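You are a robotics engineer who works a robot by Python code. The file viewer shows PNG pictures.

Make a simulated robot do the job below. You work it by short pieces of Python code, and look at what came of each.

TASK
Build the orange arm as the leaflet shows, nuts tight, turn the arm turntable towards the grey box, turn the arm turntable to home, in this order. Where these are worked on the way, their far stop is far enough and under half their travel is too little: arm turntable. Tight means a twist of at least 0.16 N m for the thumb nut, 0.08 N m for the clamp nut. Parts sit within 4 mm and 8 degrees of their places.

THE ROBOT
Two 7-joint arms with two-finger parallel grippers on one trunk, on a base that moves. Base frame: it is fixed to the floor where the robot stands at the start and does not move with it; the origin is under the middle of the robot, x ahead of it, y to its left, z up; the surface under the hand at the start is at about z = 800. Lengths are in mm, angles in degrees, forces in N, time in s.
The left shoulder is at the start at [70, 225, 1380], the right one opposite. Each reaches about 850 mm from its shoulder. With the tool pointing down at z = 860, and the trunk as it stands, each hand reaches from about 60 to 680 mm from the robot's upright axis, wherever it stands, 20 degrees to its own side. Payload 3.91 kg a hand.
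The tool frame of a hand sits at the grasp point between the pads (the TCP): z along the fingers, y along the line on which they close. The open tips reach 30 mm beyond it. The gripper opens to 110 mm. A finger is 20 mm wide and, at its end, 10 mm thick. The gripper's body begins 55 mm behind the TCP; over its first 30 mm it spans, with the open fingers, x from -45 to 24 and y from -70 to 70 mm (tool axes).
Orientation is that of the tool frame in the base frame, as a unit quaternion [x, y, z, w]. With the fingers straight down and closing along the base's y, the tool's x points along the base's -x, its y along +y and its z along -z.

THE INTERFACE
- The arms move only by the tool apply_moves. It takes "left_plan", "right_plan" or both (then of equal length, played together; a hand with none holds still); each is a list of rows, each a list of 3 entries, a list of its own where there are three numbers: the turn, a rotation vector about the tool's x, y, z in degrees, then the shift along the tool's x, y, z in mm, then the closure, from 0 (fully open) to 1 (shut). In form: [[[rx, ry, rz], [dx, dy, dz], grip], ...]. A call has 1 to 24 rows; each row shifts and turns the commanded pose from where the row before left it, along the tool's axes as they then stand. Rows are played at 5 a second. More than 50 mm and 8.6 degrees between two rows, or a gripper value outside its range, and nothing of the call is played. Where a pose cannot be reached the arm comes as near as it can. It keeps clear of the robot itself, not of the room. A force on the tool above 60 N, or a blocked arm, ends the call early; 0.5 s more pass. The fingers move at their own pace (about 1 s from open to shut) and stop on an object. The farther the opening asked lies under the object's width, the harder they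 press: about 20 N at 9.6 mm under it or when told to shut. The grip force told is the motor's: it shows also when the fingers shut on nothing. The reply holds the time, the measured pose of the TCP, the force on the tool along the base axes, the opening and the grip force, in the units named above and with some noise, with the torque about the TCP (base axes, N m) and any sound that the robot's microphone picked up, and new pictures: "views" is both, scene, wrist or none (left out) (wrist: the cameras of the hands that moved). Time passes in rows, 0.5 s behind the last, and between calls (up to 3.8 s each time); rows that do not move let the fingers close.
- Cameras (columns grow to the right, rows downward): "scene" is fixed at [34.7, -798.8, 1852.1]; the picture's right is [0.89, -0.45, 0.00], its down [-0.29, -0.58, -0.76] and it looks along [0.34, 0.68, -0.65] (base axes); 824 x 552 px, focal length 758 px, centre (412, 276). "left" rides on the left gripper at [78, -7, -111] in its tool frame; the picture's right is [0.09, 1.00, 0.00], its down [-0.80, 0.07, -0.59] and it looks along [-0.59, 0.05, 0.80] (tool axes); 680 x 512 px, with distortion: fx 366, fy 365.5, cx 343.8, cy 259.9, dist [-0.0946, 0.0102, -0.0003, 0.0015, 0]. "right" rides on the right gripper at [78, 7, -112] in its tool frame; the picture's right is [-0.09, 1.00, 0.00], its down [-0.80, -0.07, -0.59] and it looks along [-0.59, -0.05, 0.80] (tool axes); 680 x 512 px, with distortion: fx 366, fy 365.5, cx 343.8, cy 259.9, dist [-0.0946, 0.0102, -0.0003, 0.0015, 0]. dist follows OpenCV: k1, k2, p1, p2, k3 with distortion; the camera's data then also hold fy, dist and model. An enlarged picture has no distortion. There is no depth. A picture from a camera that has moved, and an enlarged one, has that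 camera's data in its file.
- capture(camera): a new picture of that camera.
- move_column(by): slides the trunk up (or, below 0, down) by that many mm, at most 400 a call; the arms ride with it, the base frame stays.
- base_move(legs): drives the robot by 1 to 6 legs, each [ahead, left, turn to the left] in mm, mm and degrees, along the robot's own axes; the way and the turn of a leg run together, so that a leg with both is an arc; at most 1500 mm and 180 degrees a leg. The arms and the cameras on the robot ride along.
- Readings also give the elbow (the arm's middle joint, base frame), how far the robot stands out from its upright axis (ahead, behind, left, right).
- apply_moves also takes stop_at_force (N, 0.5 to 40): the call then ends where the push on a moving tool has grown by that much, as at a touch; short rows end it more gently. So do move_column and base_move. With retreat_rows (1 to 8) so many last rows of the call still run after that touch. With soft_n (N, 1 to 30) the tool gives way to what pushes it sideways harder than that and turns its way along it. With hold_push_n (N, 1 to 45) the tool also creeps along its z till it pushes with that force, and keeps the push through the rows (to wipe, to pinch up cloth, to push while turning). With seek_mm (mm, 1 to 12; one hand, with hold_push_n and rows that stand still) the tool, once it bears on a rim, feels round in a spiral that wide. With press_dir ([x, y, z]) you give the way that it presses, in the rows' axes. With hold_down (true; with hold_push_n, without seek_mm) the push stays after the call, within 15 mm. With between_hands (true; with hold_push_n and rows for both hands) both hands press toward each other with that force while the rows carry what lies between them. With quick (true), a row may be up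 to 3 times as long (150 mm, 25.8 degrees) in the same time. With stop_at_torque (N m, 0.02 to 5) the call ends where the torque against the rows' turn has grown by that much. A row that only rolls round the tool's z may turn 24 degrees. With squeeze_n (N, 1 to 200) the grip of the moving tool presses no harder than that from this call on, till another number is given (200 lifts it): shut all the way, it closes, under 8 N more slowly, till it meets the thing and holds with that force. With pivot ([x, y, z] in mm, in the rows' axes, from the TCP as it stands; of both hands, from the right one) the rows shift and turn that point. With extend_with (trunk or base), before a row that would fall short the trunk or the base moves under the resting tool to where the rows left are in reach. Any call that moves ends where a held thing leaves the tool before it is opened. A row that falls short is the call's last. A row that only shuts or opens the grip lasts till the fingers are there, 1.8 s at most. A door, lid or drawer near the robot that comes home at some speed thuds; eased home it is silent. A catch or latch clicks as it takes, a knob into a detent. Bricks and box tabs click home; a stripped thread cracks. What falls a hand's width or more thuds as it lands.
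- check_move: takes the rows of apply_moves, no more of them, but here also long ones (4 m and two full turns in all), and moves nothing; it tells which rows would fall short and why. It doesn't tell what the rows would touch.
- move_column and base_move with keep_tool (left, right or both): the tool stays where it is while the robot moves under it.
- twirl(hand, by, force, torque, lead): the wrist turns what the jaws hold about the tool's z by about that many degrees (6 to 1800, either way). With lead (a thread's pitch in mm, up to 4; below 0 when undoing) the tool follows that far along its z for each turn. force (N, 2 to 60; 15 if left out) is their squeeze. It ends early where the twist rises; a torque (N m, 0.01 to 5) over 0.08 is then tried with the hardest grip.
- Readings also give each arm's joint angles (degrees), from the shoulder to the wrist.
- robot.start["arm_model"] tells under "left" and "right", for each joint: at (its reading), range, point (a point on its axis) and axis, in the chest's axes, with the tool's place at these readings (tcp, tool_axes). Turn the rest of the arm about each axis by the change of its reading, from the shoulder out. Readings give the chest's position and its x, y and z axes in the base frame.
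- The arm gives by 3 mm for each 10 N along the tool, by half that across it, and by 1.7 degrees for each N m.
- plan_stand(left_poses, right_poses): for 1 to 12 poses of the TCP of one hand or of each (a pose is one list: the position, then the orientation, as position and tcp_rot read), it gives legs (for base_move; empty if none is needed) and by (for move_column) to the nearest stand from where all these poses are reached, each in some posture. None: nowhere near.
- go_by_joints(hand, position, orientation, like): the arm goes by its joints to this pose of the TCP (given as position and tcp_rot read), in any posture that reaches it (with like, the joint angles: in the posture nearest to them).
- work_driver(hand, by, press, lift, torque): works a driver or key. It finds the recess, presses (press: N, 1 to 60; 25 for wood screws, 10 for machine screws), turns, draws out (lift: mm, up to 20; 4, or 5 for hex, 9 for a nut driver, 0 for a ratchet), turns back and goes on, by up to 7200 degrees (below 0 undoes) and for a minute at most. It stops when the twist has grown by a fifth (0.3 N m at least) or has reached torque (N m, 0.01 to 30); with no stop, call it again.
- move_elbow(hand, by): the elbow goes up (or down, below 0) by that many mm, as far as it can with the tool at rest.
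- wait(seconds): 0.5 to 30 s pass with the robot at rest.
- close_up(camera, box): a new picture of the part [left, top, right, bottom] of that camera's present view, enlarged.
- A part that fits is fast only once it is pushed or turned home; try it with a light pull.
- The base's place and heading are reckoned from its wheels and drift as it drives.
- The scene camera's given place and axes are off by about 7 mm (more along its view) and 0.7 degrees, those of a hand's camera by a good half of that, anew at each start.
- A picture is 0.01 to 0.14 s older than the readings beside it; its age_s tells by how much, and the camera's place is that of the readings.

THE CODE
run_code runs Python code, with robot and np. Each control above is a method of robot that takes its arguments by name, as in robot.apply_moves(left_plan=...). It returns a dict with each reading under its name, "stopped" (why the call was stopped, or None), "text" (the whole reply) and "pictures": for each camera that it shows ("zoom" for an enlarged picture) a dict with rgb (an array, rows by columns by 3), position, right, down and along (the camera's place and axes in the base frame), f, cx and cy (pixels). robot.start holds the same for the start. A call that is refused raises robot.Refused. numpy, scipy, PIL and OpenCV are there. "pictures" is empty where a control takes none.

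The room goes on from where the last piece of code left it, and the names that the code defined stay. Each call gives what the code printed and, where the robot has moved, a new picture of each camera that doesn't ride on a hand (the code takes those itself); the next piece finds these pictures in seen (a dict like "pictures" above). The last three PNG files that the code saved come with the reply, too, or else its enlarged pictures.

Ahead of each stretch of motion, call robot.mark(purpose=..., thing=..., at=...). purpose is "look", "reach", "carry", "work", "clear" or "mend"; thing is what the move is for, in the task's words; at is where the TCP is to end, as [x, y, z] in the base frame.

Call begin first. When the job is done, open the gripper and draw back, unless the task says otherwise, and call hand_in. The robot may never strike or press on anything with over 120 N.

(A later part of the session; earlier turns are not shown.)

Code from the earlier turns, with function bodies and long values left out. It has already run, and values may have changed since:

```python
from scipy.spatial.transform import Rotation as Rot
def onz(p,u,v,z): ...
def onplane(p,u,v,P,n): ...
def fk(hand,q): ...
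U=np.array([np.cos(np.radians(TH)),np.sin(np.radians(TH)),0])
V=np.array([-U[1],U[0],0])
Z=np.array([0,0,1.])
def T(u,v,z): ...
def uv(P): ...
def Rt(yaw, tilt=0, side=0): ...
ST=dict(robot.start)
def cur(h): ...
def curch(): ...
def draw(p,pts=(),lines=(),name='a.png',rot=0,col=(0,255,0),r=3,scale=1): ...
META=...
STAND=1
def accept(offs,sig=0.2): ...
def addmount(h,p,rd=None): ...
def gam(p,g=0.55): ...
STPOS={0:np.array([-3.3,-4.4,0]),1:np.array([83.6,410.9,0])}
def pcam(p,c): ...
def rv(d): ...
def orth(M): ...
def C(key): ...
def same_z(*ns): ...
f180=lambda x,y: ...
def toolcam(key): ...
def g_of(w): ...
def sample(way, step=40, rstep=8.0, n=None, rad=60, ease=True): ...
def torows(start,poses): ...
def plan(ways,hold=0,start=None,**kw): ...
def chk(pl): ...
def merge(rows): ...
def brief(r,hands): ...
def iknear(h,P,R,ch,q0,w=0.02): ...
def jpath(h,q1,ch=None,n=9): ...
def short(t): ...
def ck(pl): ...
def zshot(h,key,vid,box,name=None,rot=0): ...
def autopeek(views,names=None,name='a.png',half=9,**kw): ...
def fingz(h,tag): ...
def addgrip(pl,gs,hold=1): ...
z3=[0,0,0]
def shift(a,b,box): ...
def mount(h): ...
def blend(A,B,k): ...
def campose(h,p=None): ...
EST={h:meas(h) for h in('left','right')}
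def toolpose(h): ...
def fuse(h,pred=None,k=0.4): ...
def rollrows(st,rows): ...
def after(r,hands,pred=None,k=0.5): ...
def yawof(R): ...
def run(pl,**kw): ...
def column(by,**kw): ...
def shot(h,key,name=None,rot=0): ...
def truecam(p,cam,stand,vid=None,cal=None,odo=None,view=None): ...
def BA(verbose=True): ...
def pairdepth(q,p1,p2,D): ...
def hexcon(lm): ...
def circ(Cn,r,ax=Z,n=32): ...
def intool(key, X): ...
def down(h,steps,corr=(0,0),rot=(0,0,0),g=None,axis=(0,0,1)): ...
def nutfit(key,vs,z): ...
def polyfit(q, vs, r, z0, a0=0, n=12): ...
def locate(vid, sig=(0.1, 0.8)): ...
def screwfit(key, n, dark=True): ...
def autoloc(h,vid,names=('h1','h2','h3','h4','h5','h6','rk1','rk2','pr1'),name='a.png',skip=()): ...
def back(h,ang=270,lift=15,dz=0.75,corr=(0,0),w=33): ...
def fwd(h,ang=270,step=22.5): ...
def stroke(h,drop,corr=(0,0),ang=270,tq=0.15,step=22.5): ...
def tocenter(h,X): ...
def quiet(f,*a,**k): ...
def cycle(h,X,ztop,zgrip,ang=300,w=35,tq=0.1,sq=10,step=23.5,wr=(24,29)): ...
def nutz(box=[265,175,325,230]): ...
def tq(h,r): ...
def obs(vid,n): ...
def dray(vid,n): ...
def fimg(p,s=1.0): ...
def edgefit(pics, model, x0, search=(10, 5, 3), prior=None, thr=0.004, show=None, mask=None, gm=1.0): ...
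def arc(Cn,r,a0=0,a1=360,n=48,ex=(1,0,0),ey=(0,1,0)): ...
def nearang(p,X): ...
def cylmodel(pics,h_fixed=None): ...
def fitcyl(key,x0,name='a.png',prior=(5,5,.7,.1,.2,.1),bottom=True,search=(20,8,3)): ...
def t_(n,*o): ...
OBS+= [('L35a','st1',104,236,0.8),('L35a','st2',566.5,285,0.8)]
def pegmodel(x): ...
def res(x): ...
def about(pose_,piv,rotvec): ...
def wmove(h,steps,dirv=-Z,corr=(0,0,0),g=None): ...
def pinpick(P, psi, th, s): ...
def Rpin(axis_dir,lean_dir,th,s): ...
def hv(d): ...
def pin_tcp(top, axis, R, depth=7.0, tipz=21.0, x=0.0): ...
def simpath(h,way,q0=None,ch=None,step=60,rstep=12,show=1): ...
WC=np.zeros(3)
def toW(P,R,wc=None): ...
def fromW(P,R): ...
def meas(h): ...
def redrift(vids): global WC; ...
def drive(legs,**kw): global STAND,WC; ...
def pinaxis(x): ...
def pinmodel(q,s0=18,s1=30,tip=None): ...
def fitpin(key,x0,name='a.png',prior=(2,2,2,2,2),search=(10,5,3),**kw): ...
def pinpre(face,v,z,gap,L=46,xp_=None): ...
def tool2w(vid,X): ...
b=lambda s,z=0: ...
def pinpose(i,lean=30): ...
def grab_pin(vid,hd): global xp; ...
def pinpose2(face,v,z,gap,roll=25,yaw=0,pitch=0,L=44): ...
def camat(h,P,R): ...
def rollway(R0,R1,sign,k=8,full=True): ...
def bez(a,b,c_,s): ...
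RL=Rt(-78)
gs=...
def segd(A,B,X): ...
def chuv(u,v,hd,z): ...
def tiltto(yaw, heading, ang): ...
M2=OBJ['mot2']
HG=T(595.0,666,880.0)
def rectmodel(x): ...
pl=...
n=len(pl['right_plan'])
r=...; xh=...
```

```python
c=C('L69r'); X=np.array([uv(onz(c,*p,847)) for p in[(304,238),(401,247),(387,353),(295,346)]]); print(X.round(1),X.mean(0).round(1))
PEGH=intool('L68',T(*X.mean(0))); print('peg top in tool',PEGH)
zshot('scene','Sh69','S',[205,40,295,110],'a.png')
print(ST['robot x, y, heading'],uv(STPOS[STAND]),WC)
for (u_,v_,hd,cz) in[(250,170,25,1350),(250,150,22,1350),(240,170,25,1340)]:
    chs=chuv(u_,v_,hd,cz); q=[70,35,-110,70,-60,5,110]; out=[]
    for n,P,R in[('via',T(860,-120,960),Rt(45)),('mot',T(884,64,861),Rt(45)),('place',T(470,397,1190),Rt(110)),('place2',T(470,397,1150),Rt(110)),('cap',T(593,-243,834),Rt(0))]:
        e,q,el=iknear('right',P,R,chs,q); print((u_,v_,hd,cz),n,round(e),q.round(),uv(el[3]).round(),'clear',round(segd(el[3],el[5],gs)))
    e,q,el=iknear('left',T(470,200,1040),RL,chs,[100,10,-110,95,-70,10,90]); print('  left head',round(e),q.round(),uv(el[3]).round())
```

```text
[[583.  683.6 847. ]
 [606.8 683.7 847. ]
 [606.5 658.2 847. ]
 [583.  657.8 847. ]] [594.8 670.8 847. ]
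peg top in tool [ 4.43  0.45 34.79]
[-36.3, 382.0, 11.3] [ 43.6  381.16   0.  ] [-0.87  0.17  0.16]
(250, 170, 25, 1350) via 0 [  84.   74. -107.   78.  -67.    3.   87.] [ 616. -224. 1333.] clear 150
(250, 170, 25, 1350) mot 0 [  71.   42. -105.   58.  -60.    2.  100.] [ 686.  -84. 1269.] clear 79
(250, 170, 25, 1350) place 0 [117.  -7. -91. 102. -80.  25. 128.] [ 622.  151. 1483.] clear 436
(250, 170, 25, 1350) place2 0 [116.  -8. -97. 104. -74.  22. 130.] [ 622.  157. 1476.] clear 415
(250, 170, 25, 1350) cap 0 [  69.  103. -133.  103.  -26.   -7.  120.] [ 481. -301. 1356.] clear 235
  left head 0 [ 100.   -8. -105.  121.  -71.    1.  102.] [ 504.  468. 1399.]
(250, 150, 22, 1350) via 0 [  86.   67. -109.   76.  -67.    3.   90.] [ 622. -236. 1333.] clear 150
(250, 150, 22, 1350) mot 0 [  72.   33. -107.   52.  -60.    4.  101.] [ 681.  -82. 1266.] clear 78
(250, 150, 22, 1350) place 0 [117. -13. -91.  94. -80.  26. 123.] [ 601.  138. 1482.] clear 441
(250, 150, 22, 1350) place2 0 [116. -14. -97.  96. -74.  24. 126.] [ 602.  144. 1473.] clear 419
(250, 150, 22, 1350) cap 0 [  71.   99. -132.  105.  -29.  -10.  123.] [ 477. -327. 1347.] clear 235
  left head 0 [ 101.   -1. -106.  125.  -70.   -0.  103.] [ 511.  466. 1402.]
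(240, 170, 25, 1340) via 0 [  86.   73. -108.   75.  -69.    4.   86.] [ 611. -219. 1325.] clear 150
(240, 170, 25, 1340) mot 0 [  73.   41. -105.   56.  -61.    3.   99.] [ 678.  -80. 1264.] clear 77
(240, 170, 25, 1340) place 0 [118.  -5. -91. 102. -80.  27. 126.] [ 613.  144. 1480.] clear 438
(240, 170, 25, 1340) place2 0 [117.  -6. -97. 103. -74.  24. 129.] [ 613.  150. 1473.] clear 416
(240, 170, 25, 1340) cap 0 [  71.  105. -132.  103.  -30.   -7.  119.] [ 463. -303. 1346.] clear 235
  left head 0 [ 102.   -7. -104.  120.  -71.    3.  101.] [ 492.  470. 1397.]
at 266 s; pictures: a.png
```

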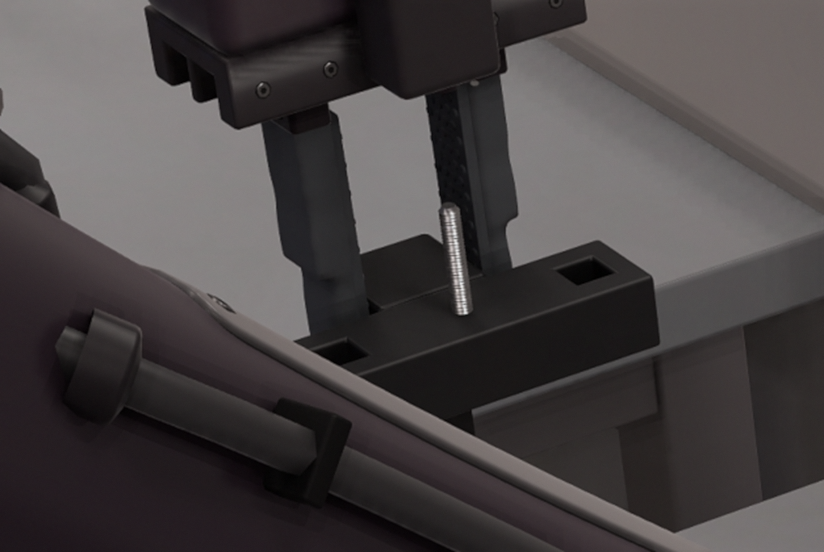

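```python
def legto(u_,v_,hd):
    x,y,h=ST['robot x, y, heading']; cw,_=toW(np.array([x,y,0.]),Rot.identity()); h+=WC[2]
    d=T(u_,v_,0)-cw; th=12+hd-h; k=1 if abs(th)<1e-3 else np.radians(th/2)/np.sin(np.radians(th/2))
    d=Rot.from_euler('z',-(h+th/2),degrees=True).apply(d)*k; return [round(float(d[0])),round(float(d[1])),round(float(th),1)]
leg=legto(242,170,25); print(leg)
robot.mark(purpose='reach',thing='motor 2',at=T(656,-138,1010).round().tolist())
r=drive([leg])
if not r['stopped']: r=column(-80)
shot('left','L70','a.png'); shot('right','R70','b.png')
```

```text
[151, -251, 25.5]
t=268.8 stopped=None
 left: uv=[ 611.   659.2 1090. ] F=[0.0, 0.1, -0.9] M=[0.06, -0.02, 0.02] w=35.3 gf=20.1 q=[99.3, 43.6, -120.3, 80.9, -67.3, 10.2, 38.0] elbow=[ 338.  669. 1461.]
 right: uv=[ 650.8 -150.5 1087.5] F=[0.0, 0.5, -0.3] M=[0.0, 0.02, -0.03] w=47.6 gf=0.0 q=[21.6, 115.9, -59.2, 126.9, -47.9, 0.3, 100.8] elbow=[ 475. -280. 1547.] 
 chest [ 243.  165. 1433.] ['stops so far: 1, the hardest at 83 N']
[197.6, 211.6, 36.1] [237.28 165.89   0.  ]
t=270.3 stopped=None
 left: uv=[ 610.3  659.3 1010.4] F=[-0.7, 0.6, -0.5] M=[0.02, -0.01, -0.01] w=35.3 gf=20.2 q=[99.4, 43.6, -120.5, 80.8, -67.2, 10.3, 38.1] elbow=[ 341.  670. 1382.]
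 right: uv=[ 649.7 -149.4 1008.7] F=[0.3, -0.2, -0.1] M=[-0.01, 0.03, 0.01] w=47.6 gf=0.0 q=[21.7, 115.9, -59.2, 126.9, -47.9, 0.3, 100.9] elbow=[ 476. -279. 1464.] 
 chest [ 242.  165. 1353.] ['stops so far: 1, the hardest at 83 N']
  est left [ 608.9  662.  1010.8] yaw -53.2 z [0.001, 0.001, -1.0]
  est right [ 650.7 -147.2 1008.2] yaw 44.4 z [0.0, 0.001, -1.0]
at 270 s; pictures: scene, a.png, b.png
```

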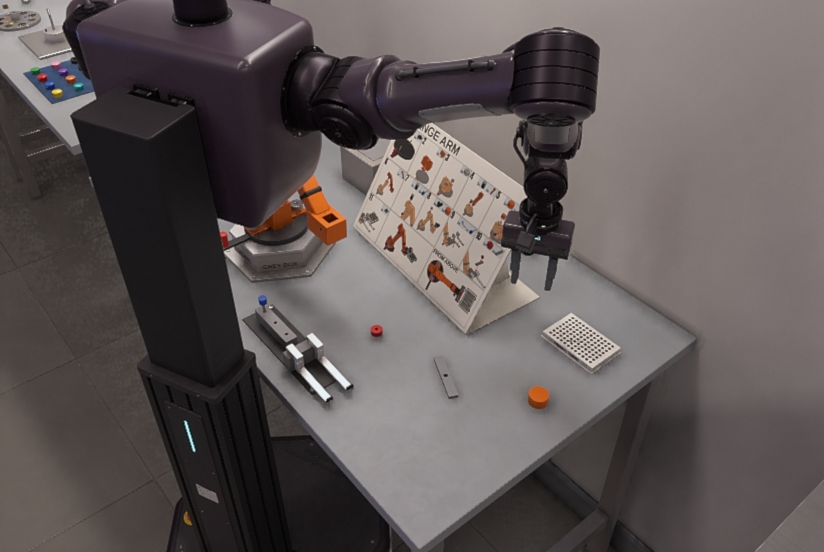

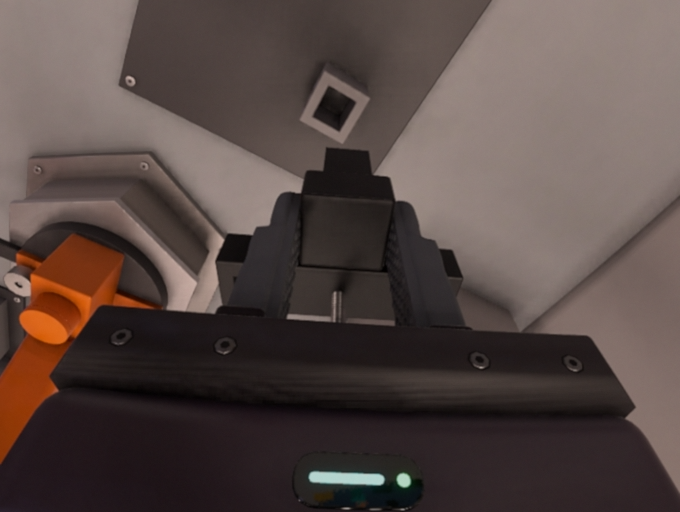

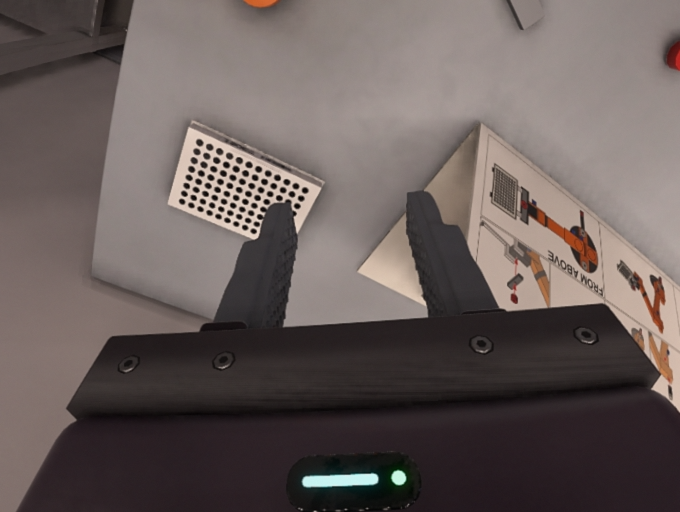

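```python
autoloc('left','L70',name='c.png'); print([(o[0],o[1]) for o in OBS if META[o[0]][2]=='L70'])
redrift(['L70']); shot('right','R70')
for h in EST: print(h,uv(EST[h][0]).round(1),yawof(EST[h][1]))
c=C('R70'); print('table corner',uv(onz(c,91,277,800.3)).round(),uv(onz(c,212,319,800.3)).round(),'leaf BR',uv(onz(c,479,121,802)).round(),'foot',uv(onz(c,358,271,802)).round())
zshot('right','R70p','R70',[160,110,340,250],'a.png'); zshot('right','R70w','R70',[60,230,230,350],'b.png')
```

```text
view [ 0.02  0.1   0.09 -0.78  0.96  0.48] res [ 0.1  1.2  0.1 -0.2 -0.1 -1. ]
[('L70_h1', 'h1'), ('L70_h6', 'h6'), ('L70_rk1', 'rk1')]
drift [-0.    1.65  0.34] cost 1.8 3 [[-0.05, 0.02, 0.0, 0.0, 0.01, 0.34]]
left [ 607.9  663.9 1010.8] -53.02078037983881
right [ 652.3 -145.1 1008.2] 44.60323765800436
table corner [ 948. -327.  800.] [ 946. -179.  800.] leaf BR [605. -41. 802.] foot [796. -55. 802.]
at 270 s; pictures: c.png, a.png, b.png
```

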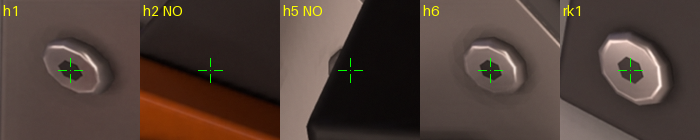

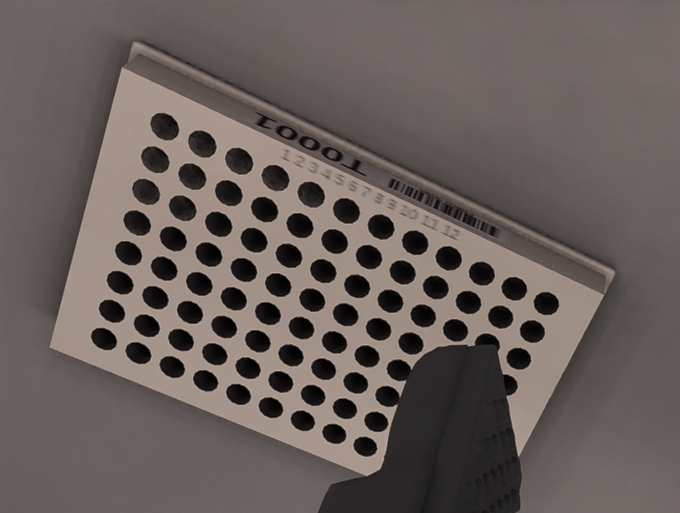

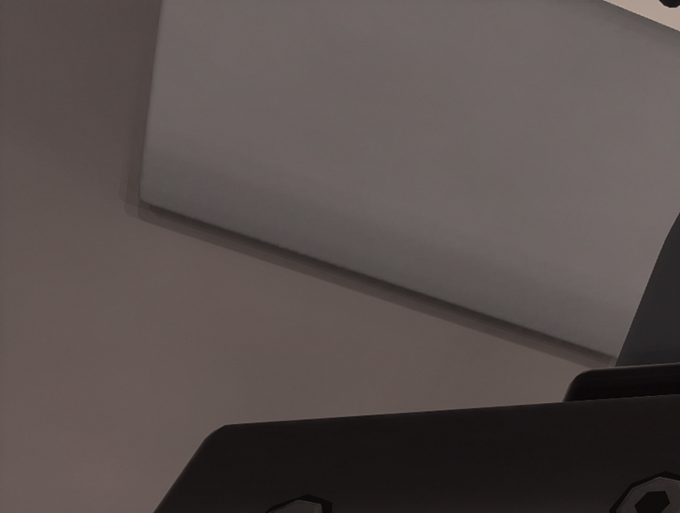

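```python
cS=C('S0')
B_=onz(cS,508.5,277.5,803); print('strut foot',uv(B_).round(),'upper',uv(onplane(cS,504.5,261,B_,V)).round())
RM=Rt(45); g=g_of(48)
PM=M2[:3]+21*Z
way=[(T(780,-165,980),RM,g),(T(866,-125,945),RM,g),(T(876,35,905),RM,g)]
pl=plan({'right':way},rad=50); ck(pl)
q=ST['right_joint angles']; chs=curch()
for p_,R_,_ in sample([(EST['right'][0],RM,g)]+way+[(PM,RM,g)],rad=50):
    e,q,el=iknear('right',*fromW(p_,R_),chs,q)
    cam=[p_+R_.apply([x_,y_,z_]) for x_ in(60,105) for y_ in(-20,30) for z_ in(-135,-90)]; body=[p_+R_.apply([x_,y_,z_]) for x_ in(-24,24) for y_ in(-72,72) for z_ in(-55,-110)]
    dm=lambda L:round(min(np.linalg.norm(gs-x,axis=1).min() for x in L))
    print(uv(p_).round(),q.round(),'fore',round(segd(el[3],el[5],gs)),'wrist',round(segd(el[5],p_,gs)),'cam',dm(cam),'body',dm(body),'umax',round(max(uv(x)[0] for x in body)))
```

```text
strut foot [789.  28. 803.] upper [771.  28. 857.]
11 every row is in reach
[ 672. -148. 1004.] [ 21. 112. -56. 122. -52.   1. 100.] fore 192 wrist 114 cam 187 body 97 umax 732
[ 709. -154.  996.] [ 20. 105. -51. 114. -57.   1.  97.] fore 175 wrist 109 cam 163 body 67 umax 768
[ 745. -159.  988.] [ 21.  98. -47. 105. -63.   1.  92.] fore 165 wrist 113 cam 144 body 44 umax 804
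[ 780. -158.  978.] [ 24.  89. -44.  94. -70.  -3.  86.] fore 157 wrist 113 cam 126 body 39 umax 839
[ 813. -149.  966.] [ 32.  80. -45.  84. -76.  -8.  81.] fore 150 wrist 115 cam 110 body 45 umax 873
[ 843. -133.  954.] [ 40.  72. -50.  75. -78. -11.  78.] fore 145 wrist 118 cam 95 body 43 umax 902
[ 861. -108.  942.] [ 46.  66. -55.  69. -78. -13.  77.] fore 134 wrist 117 cam 77 body 43 umax 921
[869. -76. 933.] [ 50.  62. -59.  67. -78. -14.  80.] fore 117 wrist 110 cam 54 body 50 umax 928
[871. -39. 924.] [ 53.  58. -63.  66. -77. -15.  83.] fore 102 wrist 108 cam 24 body 55 umax 931
[874.  -3. 914.] [ 55.  53. -67.  64. -76. -16.  86.] fore 94 wrist 108 cam 13 body 60 umax 933
[877.  29. 898.] [ 57.  48. -69.  59. -74. -16.  87.] fore 84 wrist 109 cam 22 body 69 umax 936
[881.  54. 874.] [ 57.  42. -72.  52. -71. -16.  86.] fore 70 wrist 112 cam 36 body 84 umax 941
[884.  64. 861.] [ 57.  38. -73.  48. -70. -16.  84.] fore 62 wrist 115 cam 45 body 92 umax 943
at 270 s; pictures: scene
```

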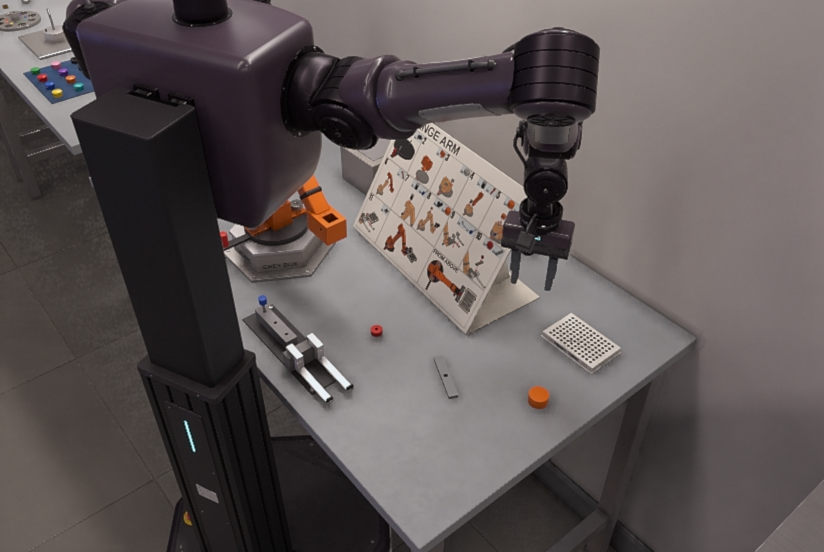

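```python
RM=Rt(50)
def pathclear(way,q=None):
    q=q or ST['right_joint angles']; chs=curch()
    for p_,R_,_ in sample([(EST['right'][0],EST['right'][1],0)]+way,rad=45):
        e,q,el=iknear('right',*fromW(p_,R_),chs,q)
        cam=[p_+R_.apply([x_,y_,z_]) for x_ in(60,105) for y_ in(-20,30) for z_ in(-135,-90)]; body=[p_+R_.apply([x_,y_,z_]) for x_ in(-24,24) for y_ in(-72,72) for z_ in(-55,-110)]
        dm=lambda L:round(min(np.linalg.norm(gs-x,axis=1).min() for x in L))
        print(uv(p_).round(),q.round(),'fore',round(segd(el[3],el[5],gs)),'cam',dm(cam),'body',dm(body),'umax',round(max(uv(x)[0] for x in body)))
way=[(T(785,-172,955),RM,g),(T(874,-135,897),RM,g),(T(879,15,884),RM,g)]
pathclear(way)
pl=plan({'right':way},rad=45)
if ck(pl):
    robot.mark(purpose='reach',thing='motor 2',at=T(879,15,884).round().tolist())
    r=run(pl); shot('right','R71','a.png'); zshot('scene','S71','S',[440,90,620,290],'b.png')
```

```text
[ 671. -149. 1001.] [ 21. 112. -56. 122. -51.   0.  99.] fore 191 cam 187 body 97 umax 731
[ 705. -156.  987.] [ 20. 105. -53. 114. -55.   1.  94.] fore 172 cam 165 body 69 umax 766
[ 739. -163.  974.] [ 20.  98. -49. 104. -60.   0.  88.] fore 159 cam 149 body 50 umax 801
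[ 772. -167.  959.] [ 22.  90. -47.  94. -66.  -2.  81.] fore 151 cam 139 body 49 umax 835
[ 803. -163.  942.] [ 28.  81. -47.  84. -70.  -6.  75.] fore 144 cam 129 body 47 umax 866
[ 833. -152.  924.] [ 34.  73. -49.  73. -73. -10.  70.] fore 139 cam 118 body 63 umax 896
[ 858. -136.  907.] [ 40.  65. -52.  63. -73. -13.  66.] fore 132 cam 108 body 70 umax 922
[ 873. -111.  896.] [ 44.  60. -55.  58. -73. -14.  65.] fore 116 cam 93 body 72 umax 936
[876. -76. 892.] [ 46.  57. -57.  58. -74. -16.  69.] fore 95 cam 72 body 73 umax 939
[877. -39. 889.] [ 48.  53. -58.  58. -74. -18.  72.] fore 79 cam 45 body 74 umax 940
[878.  -2. 885.] [ 51.  49. -60.  57. -74. -20.  75.] fore 73 cam 34 body 75 umax 942
[879.  15. 884.] [ 52.  47. -62.  56. -74. -20.  77.] fore 72 cam 34 body 75 umax 942
12 every row is in reach
t=273.3 stopped=None
 right: uv=[878.1  10.6 884. ] F=[0.4, 0.1, 0.9] M=[-0.03, -0.03, -0.01] w=47.6 gf=0.1 q=[44.9, 45.0, -47.3, 55.5, -77.2, -28.3, 71.8] elbow=[ 630. -129. 1206.] 
 chest [ 243.  166. 1354.] ["right joints allow a turn about the tool's z of: [110.0, -280.0]", 'stops so far: 1, the hardest at 83 N']
  est right [878.9  15.5 883.4] yaw 50.1 z [-0.001, 0.002, -1.0]
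at 273 s; pictures: scene, a.png, b.png
```

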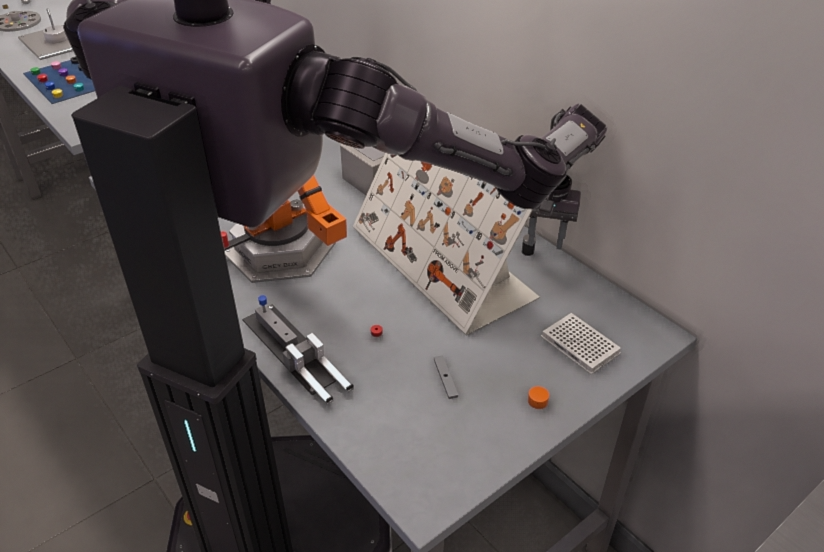

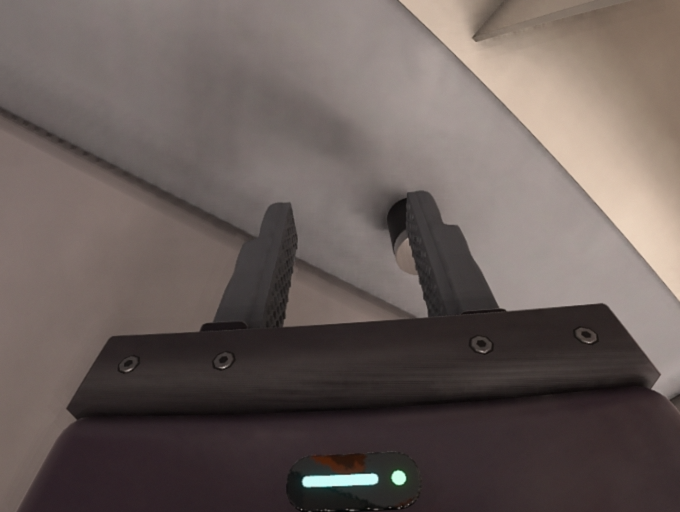

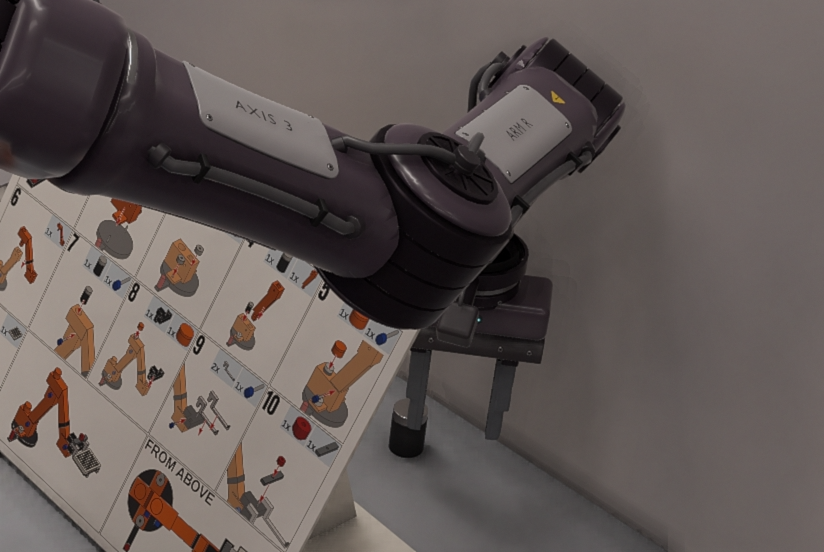

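```python
q=np.array(ST['right_joint angles']); chs=curch()
def armpts(h,q,chs=None):
    chs=chs or curch(); return np.array([toW(p,Rot.identity())[0] for p in fk(h,q)[2]@chs[1].T+chs[0]])
el=armpts('right',q); print([uv(p).round().tolist() for p in el],round(segd(el[3],el[4],gs)),round(segd(el[4],el[5],gs)))
for P in(T(884,64,880),PM):
    e,q2,_=iknear('right',*fromW(P,RM),chs,q,w=0.1); el=armpts('right',q2); print(q2.round(),[uv(p).round().tolist() for p in el[3:6]],round(segd(el[3],el[4],gs)),round(segd(el[4],el[5],gs)))
zshot('right','R71a','R71',[360,180,460,290]); c=C('R71a')
draw(gam(c),lines=[arc(M2[:3],14),arc(M2[:3]-39.4*Z,14)],name='a.png')
```

```text
[[368.0, 50.0, 1353.0], [397.0, -14.0, 1353.0], [464.0, -53.0, 1308.0], [632.0, -128.0, 1204.0], [889.0, -22.0, 1139.0], [877.0, 12.0, 1074.0], [877.0, 12.0, 1019.0]] 107 112
[ 49.  37. -49.  49. -77. -31.  73.] [[645.0, -88.0, 1200.0], [898.0, 27.0, 1134.0], [884.0, 64.0, 1070.0]] 104 115
[ 48.  36. -50.  46. -73. -31.  70.] [[644.0, -81.0, 1195.0], [896.0, 27.0, 1115.0], [884.0, 64.0, 1051.0]] 90 115
at 273 s; pictures: a.png
```

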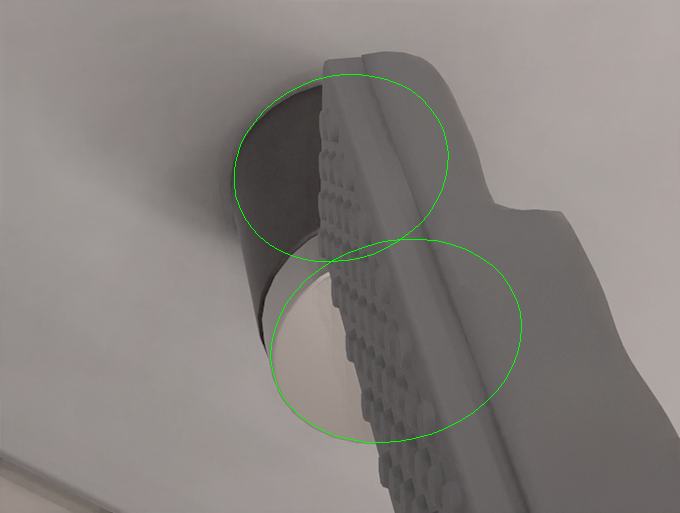

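```python
PM=M2[:3]+21*Z+0.3*U+0.2*V
robot.mark(purpose='reach',thing='motor 2',at=PM.round().tolist())
pl=plan({'right':[(PM+19*Z,RM,g),(PM,RM,g_of(44))]},step=16,rad=8,hold=1)
r=run(pl)
shot('right','R72'); zshot('right','R72a','R72',[280,160,420,300])
xm=fitcyl('R72a',[0,0,21,14,6,14],prior=(5,5,.7,.1,.2,.1),bottom=False)
```

```text
t=275.5 stopped=None
 right: uv=[884.8  57.3 859.8] F=[0.6, 0.6, -0.5] M=[0.01, -0.01, 0.0] w=43.9 gf=0.0 q=[47.8, 37.0, -49.9, 47.3, -73.5, -30.6, 70.2] elbow=[ 638.  -89. 1197.] 
 chest [ 243.  166. 1353.] ["right joints allow a turn about the tool's z of: [350.0, -290.0]", 'stops so far: 1, the hardest at 83 N']
  est right [885.   62.9 860.1] yaw 50.0 z [0.0, -0.001, -1.0]
cyl [-0.82  2.16 20.98 14.    6.   14.  ] 0.67 36
at 276 s; pictures: scene, a.png
```

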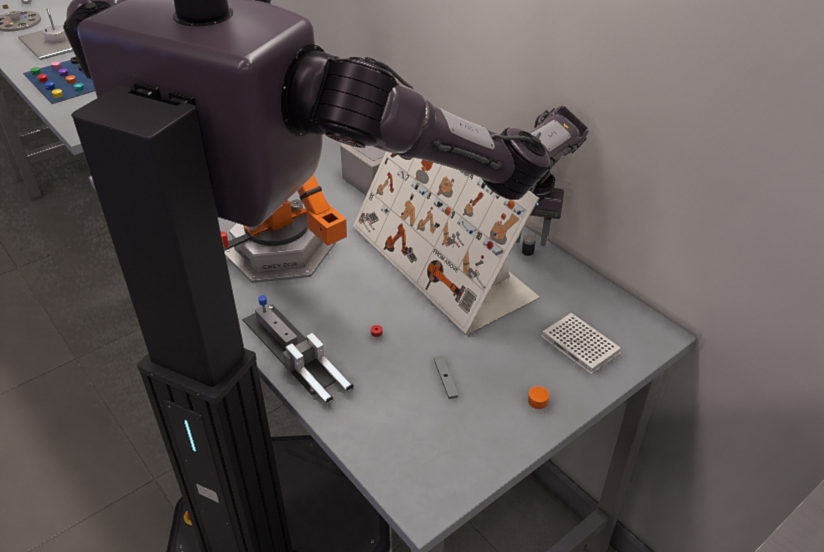

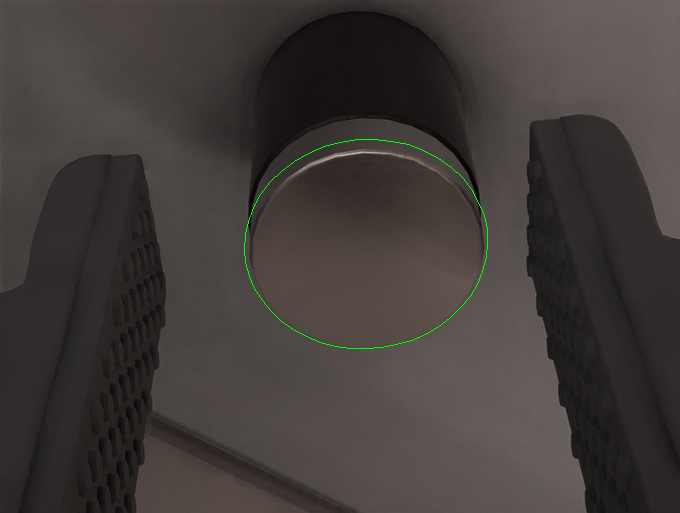

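```python
r=run({'right_plan':[[z3,[-1.3,2.5,-0.3],g_of(44)],[z3,z3,g_of(44)],[z3,z3,1.0]]})
shot('right','R73'); zshot('right','R73a','R73',[280,160,420,300])
xm=fitcyl('R73a',[0,-0.5,21,13.2,39.4,14],prior=(5,5,2,.1,.2,.1),bottom=True,search=(12,6,3))
```

```text
t=276.9 stopped=None
 right: uv=[883.7  59.7 861.3] F=[0.6, 0.5, 0.1] M=[-0.01, -0.03, 0.02] w=26.7 gf=20.6 q=[48.1, 36.6, -50.0, 47.0, -73.8, -30.9, 70.4] elbow=[ 638.  -85. 1194.] 
 chest [ 243.  166. 1353.] ["right joints allow a turn about the tool's z of: [340.0, -290.0]", 'stops so far: 1, the hardest at 83 N']
  est right [884.7  65.4 860.6] yaw 50.1 z [-0.001, -0.002, -1.0]
cyl [ 0.58 -0.47 21.2  13.22 39.39 13.99] 0.43 70
at 277 s; pictures: scene, a.png
```

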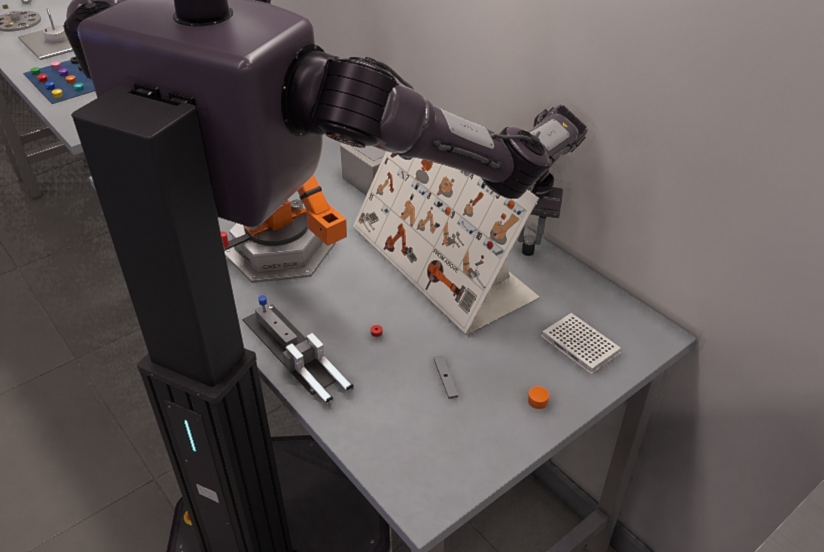

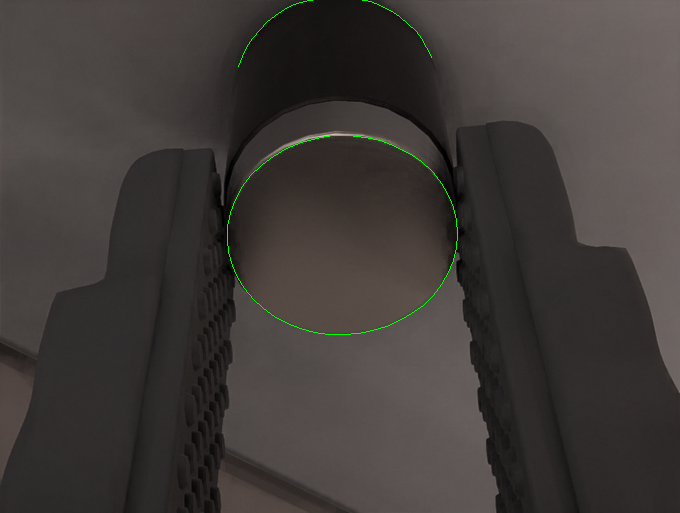

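```python
MH=T(471.5,397.5,1124.5)
way=[(T(880,20,886),RM,1.0),(T(874,-135,900),RM,1.0),(T(770,-175,1010),Rt(52),1.0),(T(620,-70,1175),Rt(65),1.0),(T(520,230,1215),Rt(92),1.0),(MH+73*Z,Rt(102),1.0)]
pathclear(way)
pl=plan({'right':way},rad=50,hold=1); ck(pl)
```

```text
[883.  46. 871.] [ 48.  39. -50.  50. -75. -30.  72.] fore 57 cam 43 body 84 umax 946
[880.  10. 884.] [ 47.  46. -51.  55. -77. -26.  72.] fore 67 cam 36 body 77 umax 943
[878. -28. 890.] [ 46.  51. -52.  58. -76. -23.  71.] fore 75 cam 38 body 74 umax 941
[877. -67. 894.] [ 45.  56. -53.  59. -75. -19.  69.] fore 92 cam 67 body 72 umax 940
[ 874. -106.  898.] [ 44.  60. -54.  59. -74. -15.  66.] fore 114 cam 89 body 71 umax 937
[ 863. -133.  912.] [ 42.  66. -54.  63. -74. -12.  66.] fore 134 cam 106 body 68 umax 926
[ 840. -148.  935.] [ 40.  73. -54.  73. -74.  -9.  70.] fore 145 cam 115 body 62 umax 904
[ 814. -158.  963.] [ 38.  82. -55.  84. -73.  -5.  74.] fore 155 cam 125 body 48 umax 878
[ 788. -167.  991.] [ 38.  90. -55.  93. -72.  -1.  78.] fore 173 cam 141 body 49 umax 853
[ 763. -166. 1018.] [ 38.  97. -56. 102. -72.   1.  81.] fore 191 cam 156 body 56 umax 828
[ 738. -153. 1045.] [ 38. 102. -54. 110. -72.   3.  84.] fore 206 cam 168 body 75 umax 805
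[ 714. -136. 1071.] [ 39. 106. -52. 118. -74.   5.  87.] fore 225 cam 185 body 105 umax 782
[ 690. -119. 1098.] [ 38. 111. -47. 126. -75.   9.  91.] fore 249 cam 205 body 137 umax 759
[ 666. -103. 1124.] [ 37. 116. -42. 133. -75.  13.  94.] fore 276 cam 224 body 146 umax 737
[ 643.  -85. 1150.] [ 37. 120. -35. 140. -75.  19.  97.] fore 306 cam 247 body 164 umax 714
[ 622.  -62. 1170.] [ 41. 116. -29. 143. -83.  24. 100.] fore 327 cam 265 body 180 umax 694
[ 607.  -30. 1180.] [ 25. 114. -10. 143. -83.  29. 105.] fore 335 cam 273 body 192 umax 680
[ 594.    7. 1185.] [  2. 112.  16. 143. -83.  33. 112.] fore 341 cam 279 body 202 umax 669
[ 582.   44. 1190.] [-22. 115.  44. 143. -83.  35. 120.] fore 351 cam 290 body 213 umax 657
[ 570.   81. 1195.] [-39. 122.  64. 143. -83.  35. 128.] fore 365 cam 300 body 225 umax 645
[ 557.  118. 1200.] [-49. 129.  78. 143. -83.  35. 135.] fore 382 cam 311 body 237 umax 633
[ 545.  155. 1205.] [-56. 136.  87. 143. -83.  33. 141.] fore 401 cam 322 body 250 umax 621
[ 533.  193. 1210.] [-51. 144.  85. 141. -76.  33. 145.] fore 416 cam 333 body 263 umax 608
[ 521.  230. 1212.] [-55. 146.  88. 138. -75.  31. 144.] fore 420 cam 343 body 274 umax 596
[ 509.  267. 1211.] [-57. 146.  88. 137. -70.  29. 142.] fore 416 cam 349 body 283 umax 584
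[ 498.  305. 1207.] [-60. 146.  88. 135. -66.  25. 140.] fore 408 cam 355 body 290 umax 572
[ 487.  343. 1203.] [-63. 146.  88. 134. -63.  22. 137.] fore 398 cam 360 body 298 umax 561
[ 476.  381. 1199.] [-65. 146.  87. 133. -58.  19. 134.] fore 389 cam 365 body 305 umax 549
[ 472.  397. 1198.] [-65. 146.  86. 132. -55.  17. 133.] fore 387 cam 367 body 308 umax 544
30 right hand would fall short: row 13, 14, 15, 16, 17, 18, 19, 20, 21, 22, 23, 24 (row 13: joint 4, 5 at its end ; short by 8.0 mm and 1.0 degrees; another posture of the arm reaches the last pose
at 277 s; pictures: scene
```

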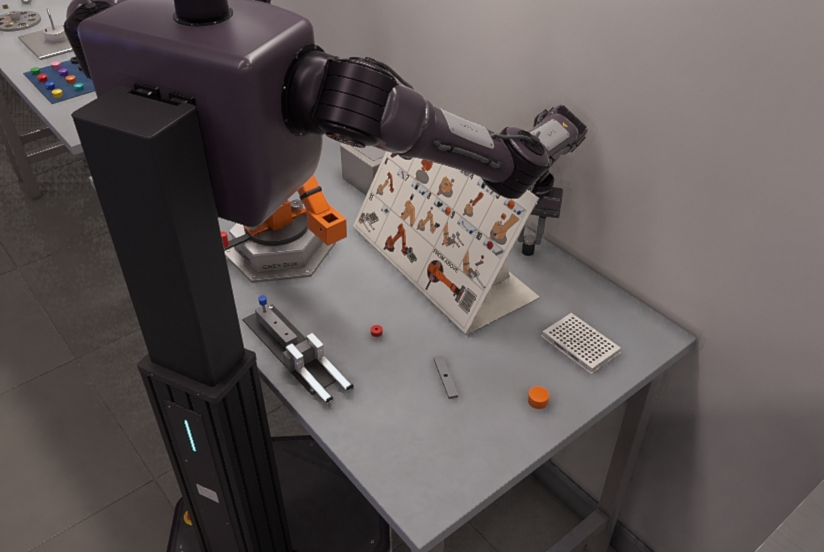

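```python
for mid in ([(T(850,-165,1010),Rt(52),1.0),(T(800,-130,1150),Rt(58),1.0),(T(760,100,1185),Rt(70),1.0),(T(620,320,1205),Rt(90),1.0)],
            [(T(860,-160,1020),Rt(52),1.0),(T(830,-110,1150),Rt(58),1.0),(T(730,200,1195),Rt(78),1.0)]):
    way=[(T(880,20,886),RM,1.0),(T(874,-130,900),RM,1.0)]+mid+[(MH+73*Z,Rt(102),1.0)]
    pl=plan({'right':way},rad=50,hold=1); ck(pl)
pathclear(way)
```

```text
31 right hand would fall short: row 9, 10, 11, 12, 13 (row 9: joint 3, 5 at its end ; short by 7.0 mm and 0.0 degrees; another posture of the arm reaches the last pose
31 right hand would fall short: row 10, 11 (row 10: joint 3, 5 at its end ; short by 30.0 mm and 2.0 degrees; another posture of the arm reaches the last pose
[883.  47. 870.] [ 48.  39. -50.  50. -75. -30.  72.] fore 57 cam 43 body 84 umax 946
[880.  11. 884.] [ 47.  45. -51.  55. -77. -26.  72.] fore 66 cam 36 body 77 umax 943
[878. -26. 890.] [ 46.  51. -52.  58. -76. -23.  71.] fore 75 cam 37 body 74 umax 941
[877. -65. 894.] [ 45.  56. -53.  59. -75. -19.  69.] fore 91 cam 65 body 72 umax 940
[ 875. -102.  899.] [ 44.  60. -54.  59. -74. -16.  66.] fore 112 cam 87 body 71 umax 938
[ 872. -128.  917.] [ 45.  64. -55.  61. -75. -13.  65.] fore 136 cam 104 body 70 umax 936
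[ 868. -142.  949.] [ 48.  69. -57.  65. -78. -10.  67.] fore 160 cam 118 body 68 umax 932
[ 864. -151.  986.] [ 54.  73. -61.  70. -81.  -7.  69.] fore 186 cam 124 body 76 umax 928
[ 858. -153. 1023.] [ 67.  77. -73.  75. -83.  -3.  71.] fore 209 cam 135 body 74 umax 923
[ 851. -145. 1059.] [  99.   79. -106.   81.  -83.    3.   74.] fore 230 cam 146 body 82 umax 917
[ 843. -131. 1094.] [ 129.   77. -135.   87.  -83.    8.   78.] fore 252 cam 161 body 100 umax 910
[ 834. -116. 1127.] [ 141.   74. -146.   90.  -83.   12.   80.] fore 271 cam 179 body 125 umax 902
[ 825.  -92. 1149.] [ 143.   71. -146.   94.  -83.   14.   83.] fore 280 cam 189 body 142 umax 894
[ 813.  -58. 1158.] [ 145.   68. -146.   99.  -83.   16.   88.] fore 286 cam 189 body 150 umax 883
[ 801.  -21. 1163.] [ 144.   65. -144.  104.  -83.   18.   93.] fore 293 cam 192 body 156 umax 873
[ 790.   15. 1168.] [ 143.   61. -141.  107.  -80.   21.   98.] fore 297 cam 196 body 162 umax 862
[ 778.   52. 1173.] [ 141.   56. -138.  110.  -78.   23.  102.] fore 301 cam 201 body 170 umax 851
[ 766.   88. 1179.] [ 139.   51. -135.  111.  -76.   25.  107.] fore 306 cam 207 body 178 umax 840
[ 754.  125. 1184.] [ 137.   46. -132.  111.  -74.   27.  110.] fore 312 cam 213 body 180 umax 829
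[ 742.  161. 1189.] [ 135.   40. -129.  110.  -72.   28.  114.] fore 318 cam 220 body 183 umax 818
[ 726.  194. 1193.] [ 134.   35. -126.  110.  -71.   30.  117.] fore 324 cam 227 body 185 umax 801
[ 701.  222. 1195.] [ 133.   31. -123.  111.  -70.   31.  121.] fore 331 cam 235 body 186 umax 777
[ 670.  246. 1196.] [ 133.   27. -120.  113.  -68.   31.  125.] fore 340 cam 246 body 190 umax 746
[ 639.  269. 1196.] [ 132.   23. -116.  114.  -67.   32.  129.] fore 352 cam 260 body 198 umax 715
[ 609.  293. 1196.] [ 132.   18. -113.  115.  -66.   32.  132.] fore 366 cam 276 body 212 umax 684
[ 578.  316. 1196.] [ 131.   13. -110.  114.  -65.   33.  135.] fore 382 cam 295 body 229 umax 653
[ 547.  340. 1197.] [ 131.    8. -107.  112.  -64.   33.  137.] fore 401 cam 315 body 250 umax 621
[ 516.  363. 1197.] [ 131.    2. -104.  109.  -63.   34.  139.] fore 421 cam 336 body 273 umax 590
[ 485.  387. 1197.] [ 131.   -4. -102.  106.  -63.   35.  140.] fore 442 cam 357 body 297 umax 558
[ 472.  397. 1197.] [ 131.   -7. -101.  104.  -63.   35.  140.] fore 452 cam 367 body 308 umax 544
at 277 s; pictures: scene
```

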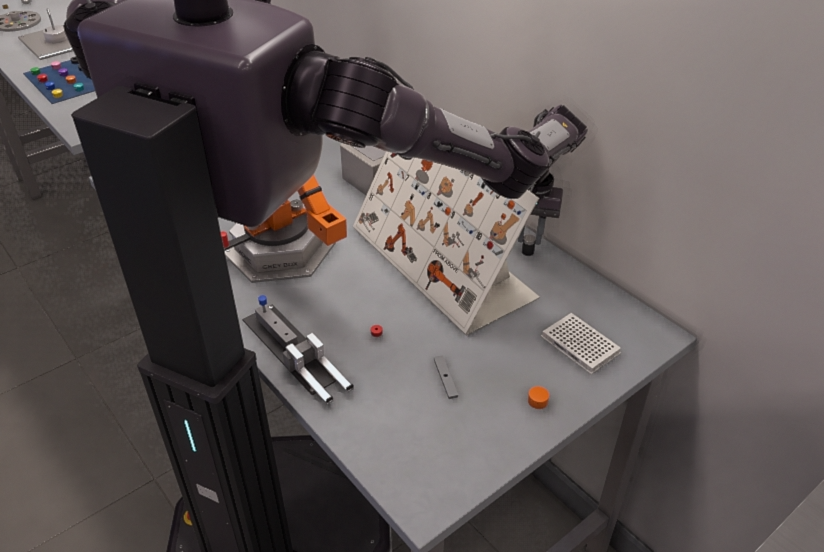

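```python
robot.mark(purpose='carry',thing='motor 2',at=(MH+73*Z).round().tolist())
pl=plan({'right':[(T(881,30,884),RM,1.0),(T(874,-90,895),RM,1.0),(T(855,-150,925),RM,1.0)]},rad=30)
r=run(pl)
if not r['stopped']: r=column(90)
for mid in ([(T(825,-130,1135),Rt(56),1.0),(T(770,90,1175),Rt(70),1.0),(T(640,300,1200),Rt(88),1.0)],):
    way=mid+[(MH+73*Z,Rt(102),1.0)]
    pl=plan({'right':way},rad=50,hold=1); ck(pl)
pathclear(way)
shot('right','R74'); zshot('right','R74a','R74',[280,140,420,300])
xm=fitcyl('R74a',xm,prior=(5,5,2,.1,.2,.1),bottom=True,search=(12,6,3))
```

```text
t=279.4 stopped=None
 right: uv=[ 850.5 -152.8  929.1] F=[0.0, 0.7, -0.8] M=[0.0, 0.04, -0.02] w=26.7 gf=20.1 q=[32.1, 68.3, -39.7, 67.6, -77.3, -14.7, 65.0] elbow=[ 578. -230. 1257.] 
 chest [ 243.  165. 1354.] ["right joints allow a turn about the tool's z of: [110.0, -240.0]", 'stops so far: 1, the hardest at 83 N']
  est right [ 852.8 -148.   929. ] yaw 50.1 z [0.003, -0.0, -1.0]
t=281.1 stopped=None
 left: uv=[ 611.4  660.2 1100.1] F=[0.4, -0.5, -1.5] M=[0.01, 0.03, 0.04] w=35.3 gf=20.3 q=[99.6, 43.8, -120.5, 81.1, -67.3, 10.3, 38.1] elbow=[ 340.  669. 1469.]
 right: uv=[ 850.7 -153.9 1018.8] F=[-0.1, -0.1, -1.1] M=[0.0, -0.01, 0.04] w=26.7 gf=20.1 q=[34.0, 69.3, -43.0, 68.2, -76.5, -13.1, 65.9] elbow=[ 576. -232. 1352.] 
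 chest [ 244.  164. 1442.] ['stops so far: 1, the hardest at 83 N']
  est left [ 608.7  664.3 1100.3] yaw -53.0 z [0.0, 0.001, -1.0]
  est right [ 852.6 -148.6 1018.4] yaw 50.1 z [0.002, 0.0, -1.0]
22 every row is in reach
[ 848. -145. 1039.] [ 37.  72. -46.  72. -78. -12.  69.] fore 213 cam 132 body 69 umax 912
[ 839. -139. 1078.] [ 43.  76. -51.  80. -81.  -9.  72.] fore 239 cam 151 body 88 umax 904
[ 830. -130. 1113.] [ 61.  81. -68.  86. -83.  -4.  76.] fore 265 cam 174 body 113 umax 896
[ 820. -108. 1136.] [ 88.  81. -95.  92. -83.  -1.  80.] fore 277 cam 183 body 131 umax 888
[ 811.  -73. 1145.] [  98.   79. -104.   97.  -83.    0.   85.] fore 279 cam 181 body 138 umax 880
[ 801.  -35. 1152.] [ 104.   75. -111.  101.  -82.    2.   90.] fore 283 cam 182 body 145 umax 872
[ 792.    3. 1159.] [ 109.   70. -116.  104.  -80.    4.   95.] fore 288 cam 188 body 153 umax 864
[ 782.   41. 1166.] [ 112.   64. -120.  107.  -78.    6.  100.] fore 294 cam 194 body 162 umax 855
[ 771.   78. 1173.] [ 114.   58. -121.  108.  -76.    8.  105.] fore 300 cam 200 body 172 umax 845
[ 755.  113. 1178.] [ 115.   53. -121.  110.  -75.   10.  109.] fore 305 cam 207 body 174 umax 829
[ 735.  147. 1182.] [ 115.   47. -121.  112.  -73.   11.  113.] fore 311 cam 214 body 175 umax 810
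[ 714.  181. 1186.] [ 115.   41. -119.  113.  -72.   12.  117.] fore 318 cam 222 body 178 umax 789
[ 693.  214. 1190.] [ 115.   35. -118.  113.  -71.   14.  121.] fore 327 cam 232 body 181 umax 769
[ 672.  248. 1194.] [ 115.   28. -116.  111.  -70.   15.  124.] fore 338 cam 244 body 188 umax 748
[ 650.  281. 1197.] [ 115.   22. -114.  109.  -69.   17.  126.] fore 349 cam 256 body 197 umax 726
[ 623.  308. 1199.] [ 115.   16. -112.  108.  -68.   18.  128.] fore 362 cam 271 body 208 umax 699
[ 590.  329. 1199.] [ 114.   11. -111.  108.  -68.   18.  131.] fore 378 cam 289 body 225 umax 665
[ 556.  349. 1199.] [ 114.    5. -109.  108.  -67.   18.  134.] fore 397 cam 310 body 246 umax 630
[ 521.  369. 1198.] [ 114.   -1. -107.  106.  -67.   19.  136.] fore 418 cam 333 body 271 umax 595
[ 487.  389. 1198.] [ 115.   -8. -105.  104.  -67.   19.  138.] fore 441 cam 356 body 296 umax 559
[ 472.  398. 1198.] [ 115.  -10. -104.  102.  -67.   20.  138.] fore 452 cam 367 body 308 umax 544
cyl [ 0.38 -0.5  21.52 13.23 39.37 13.98] 0.38 77
at 281 s; pictures: scene, a.png
```

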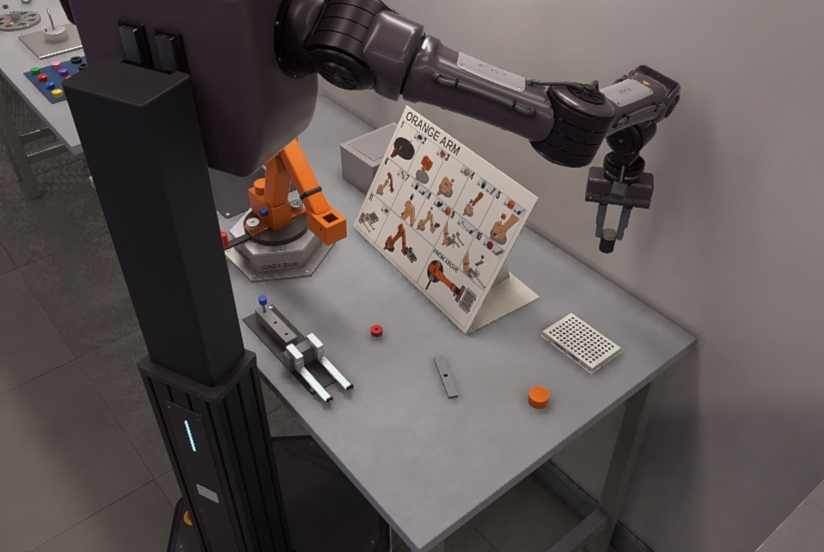

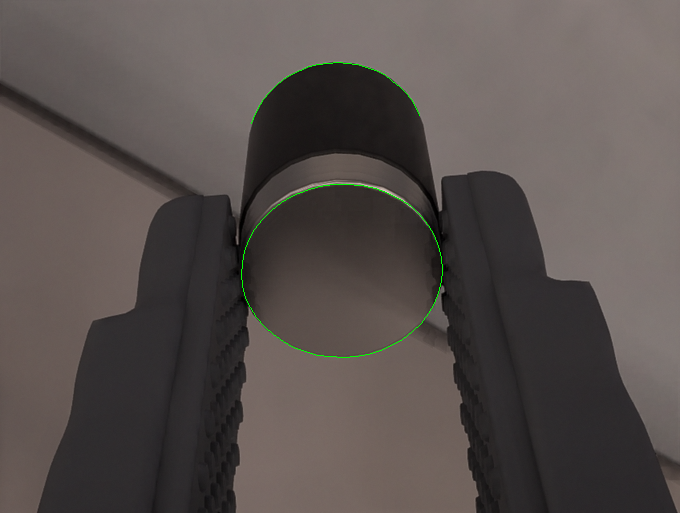

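```python
r=run(pl)
shot('right','R75','b.png'); zshot('right','R75a','R75',[280,100,420,290]); draw(gam(C('R75a'),.7),name='a.png')
shot('left','L75','c.png')
```

```text
t=286.8 stopped=None
 right: uv=[ 473.4  397.6 1197. ] F=[-0.8, 0.3, 0.0] M=[0.02, -0.02, 0.0] w=26.7 gf=19.8 q=[110.8, -9.0, -101.5, 103.0, -71.0, 16.6, 137.2] elbow=[ 617.  161. 1543.] 
 chest [ 243.  169. 1444.] ["right joints allow a turn about the tool's z of: [40.0, -150.0]", 'stops so far: 1, the hardest at 83 N']
  est right [ 472.4  400.2 1196.3] yaw 101.8 z [0.002, -0.003, -1.0]
at 287 s; pictures: scene, b.png, a.png, c.png
```

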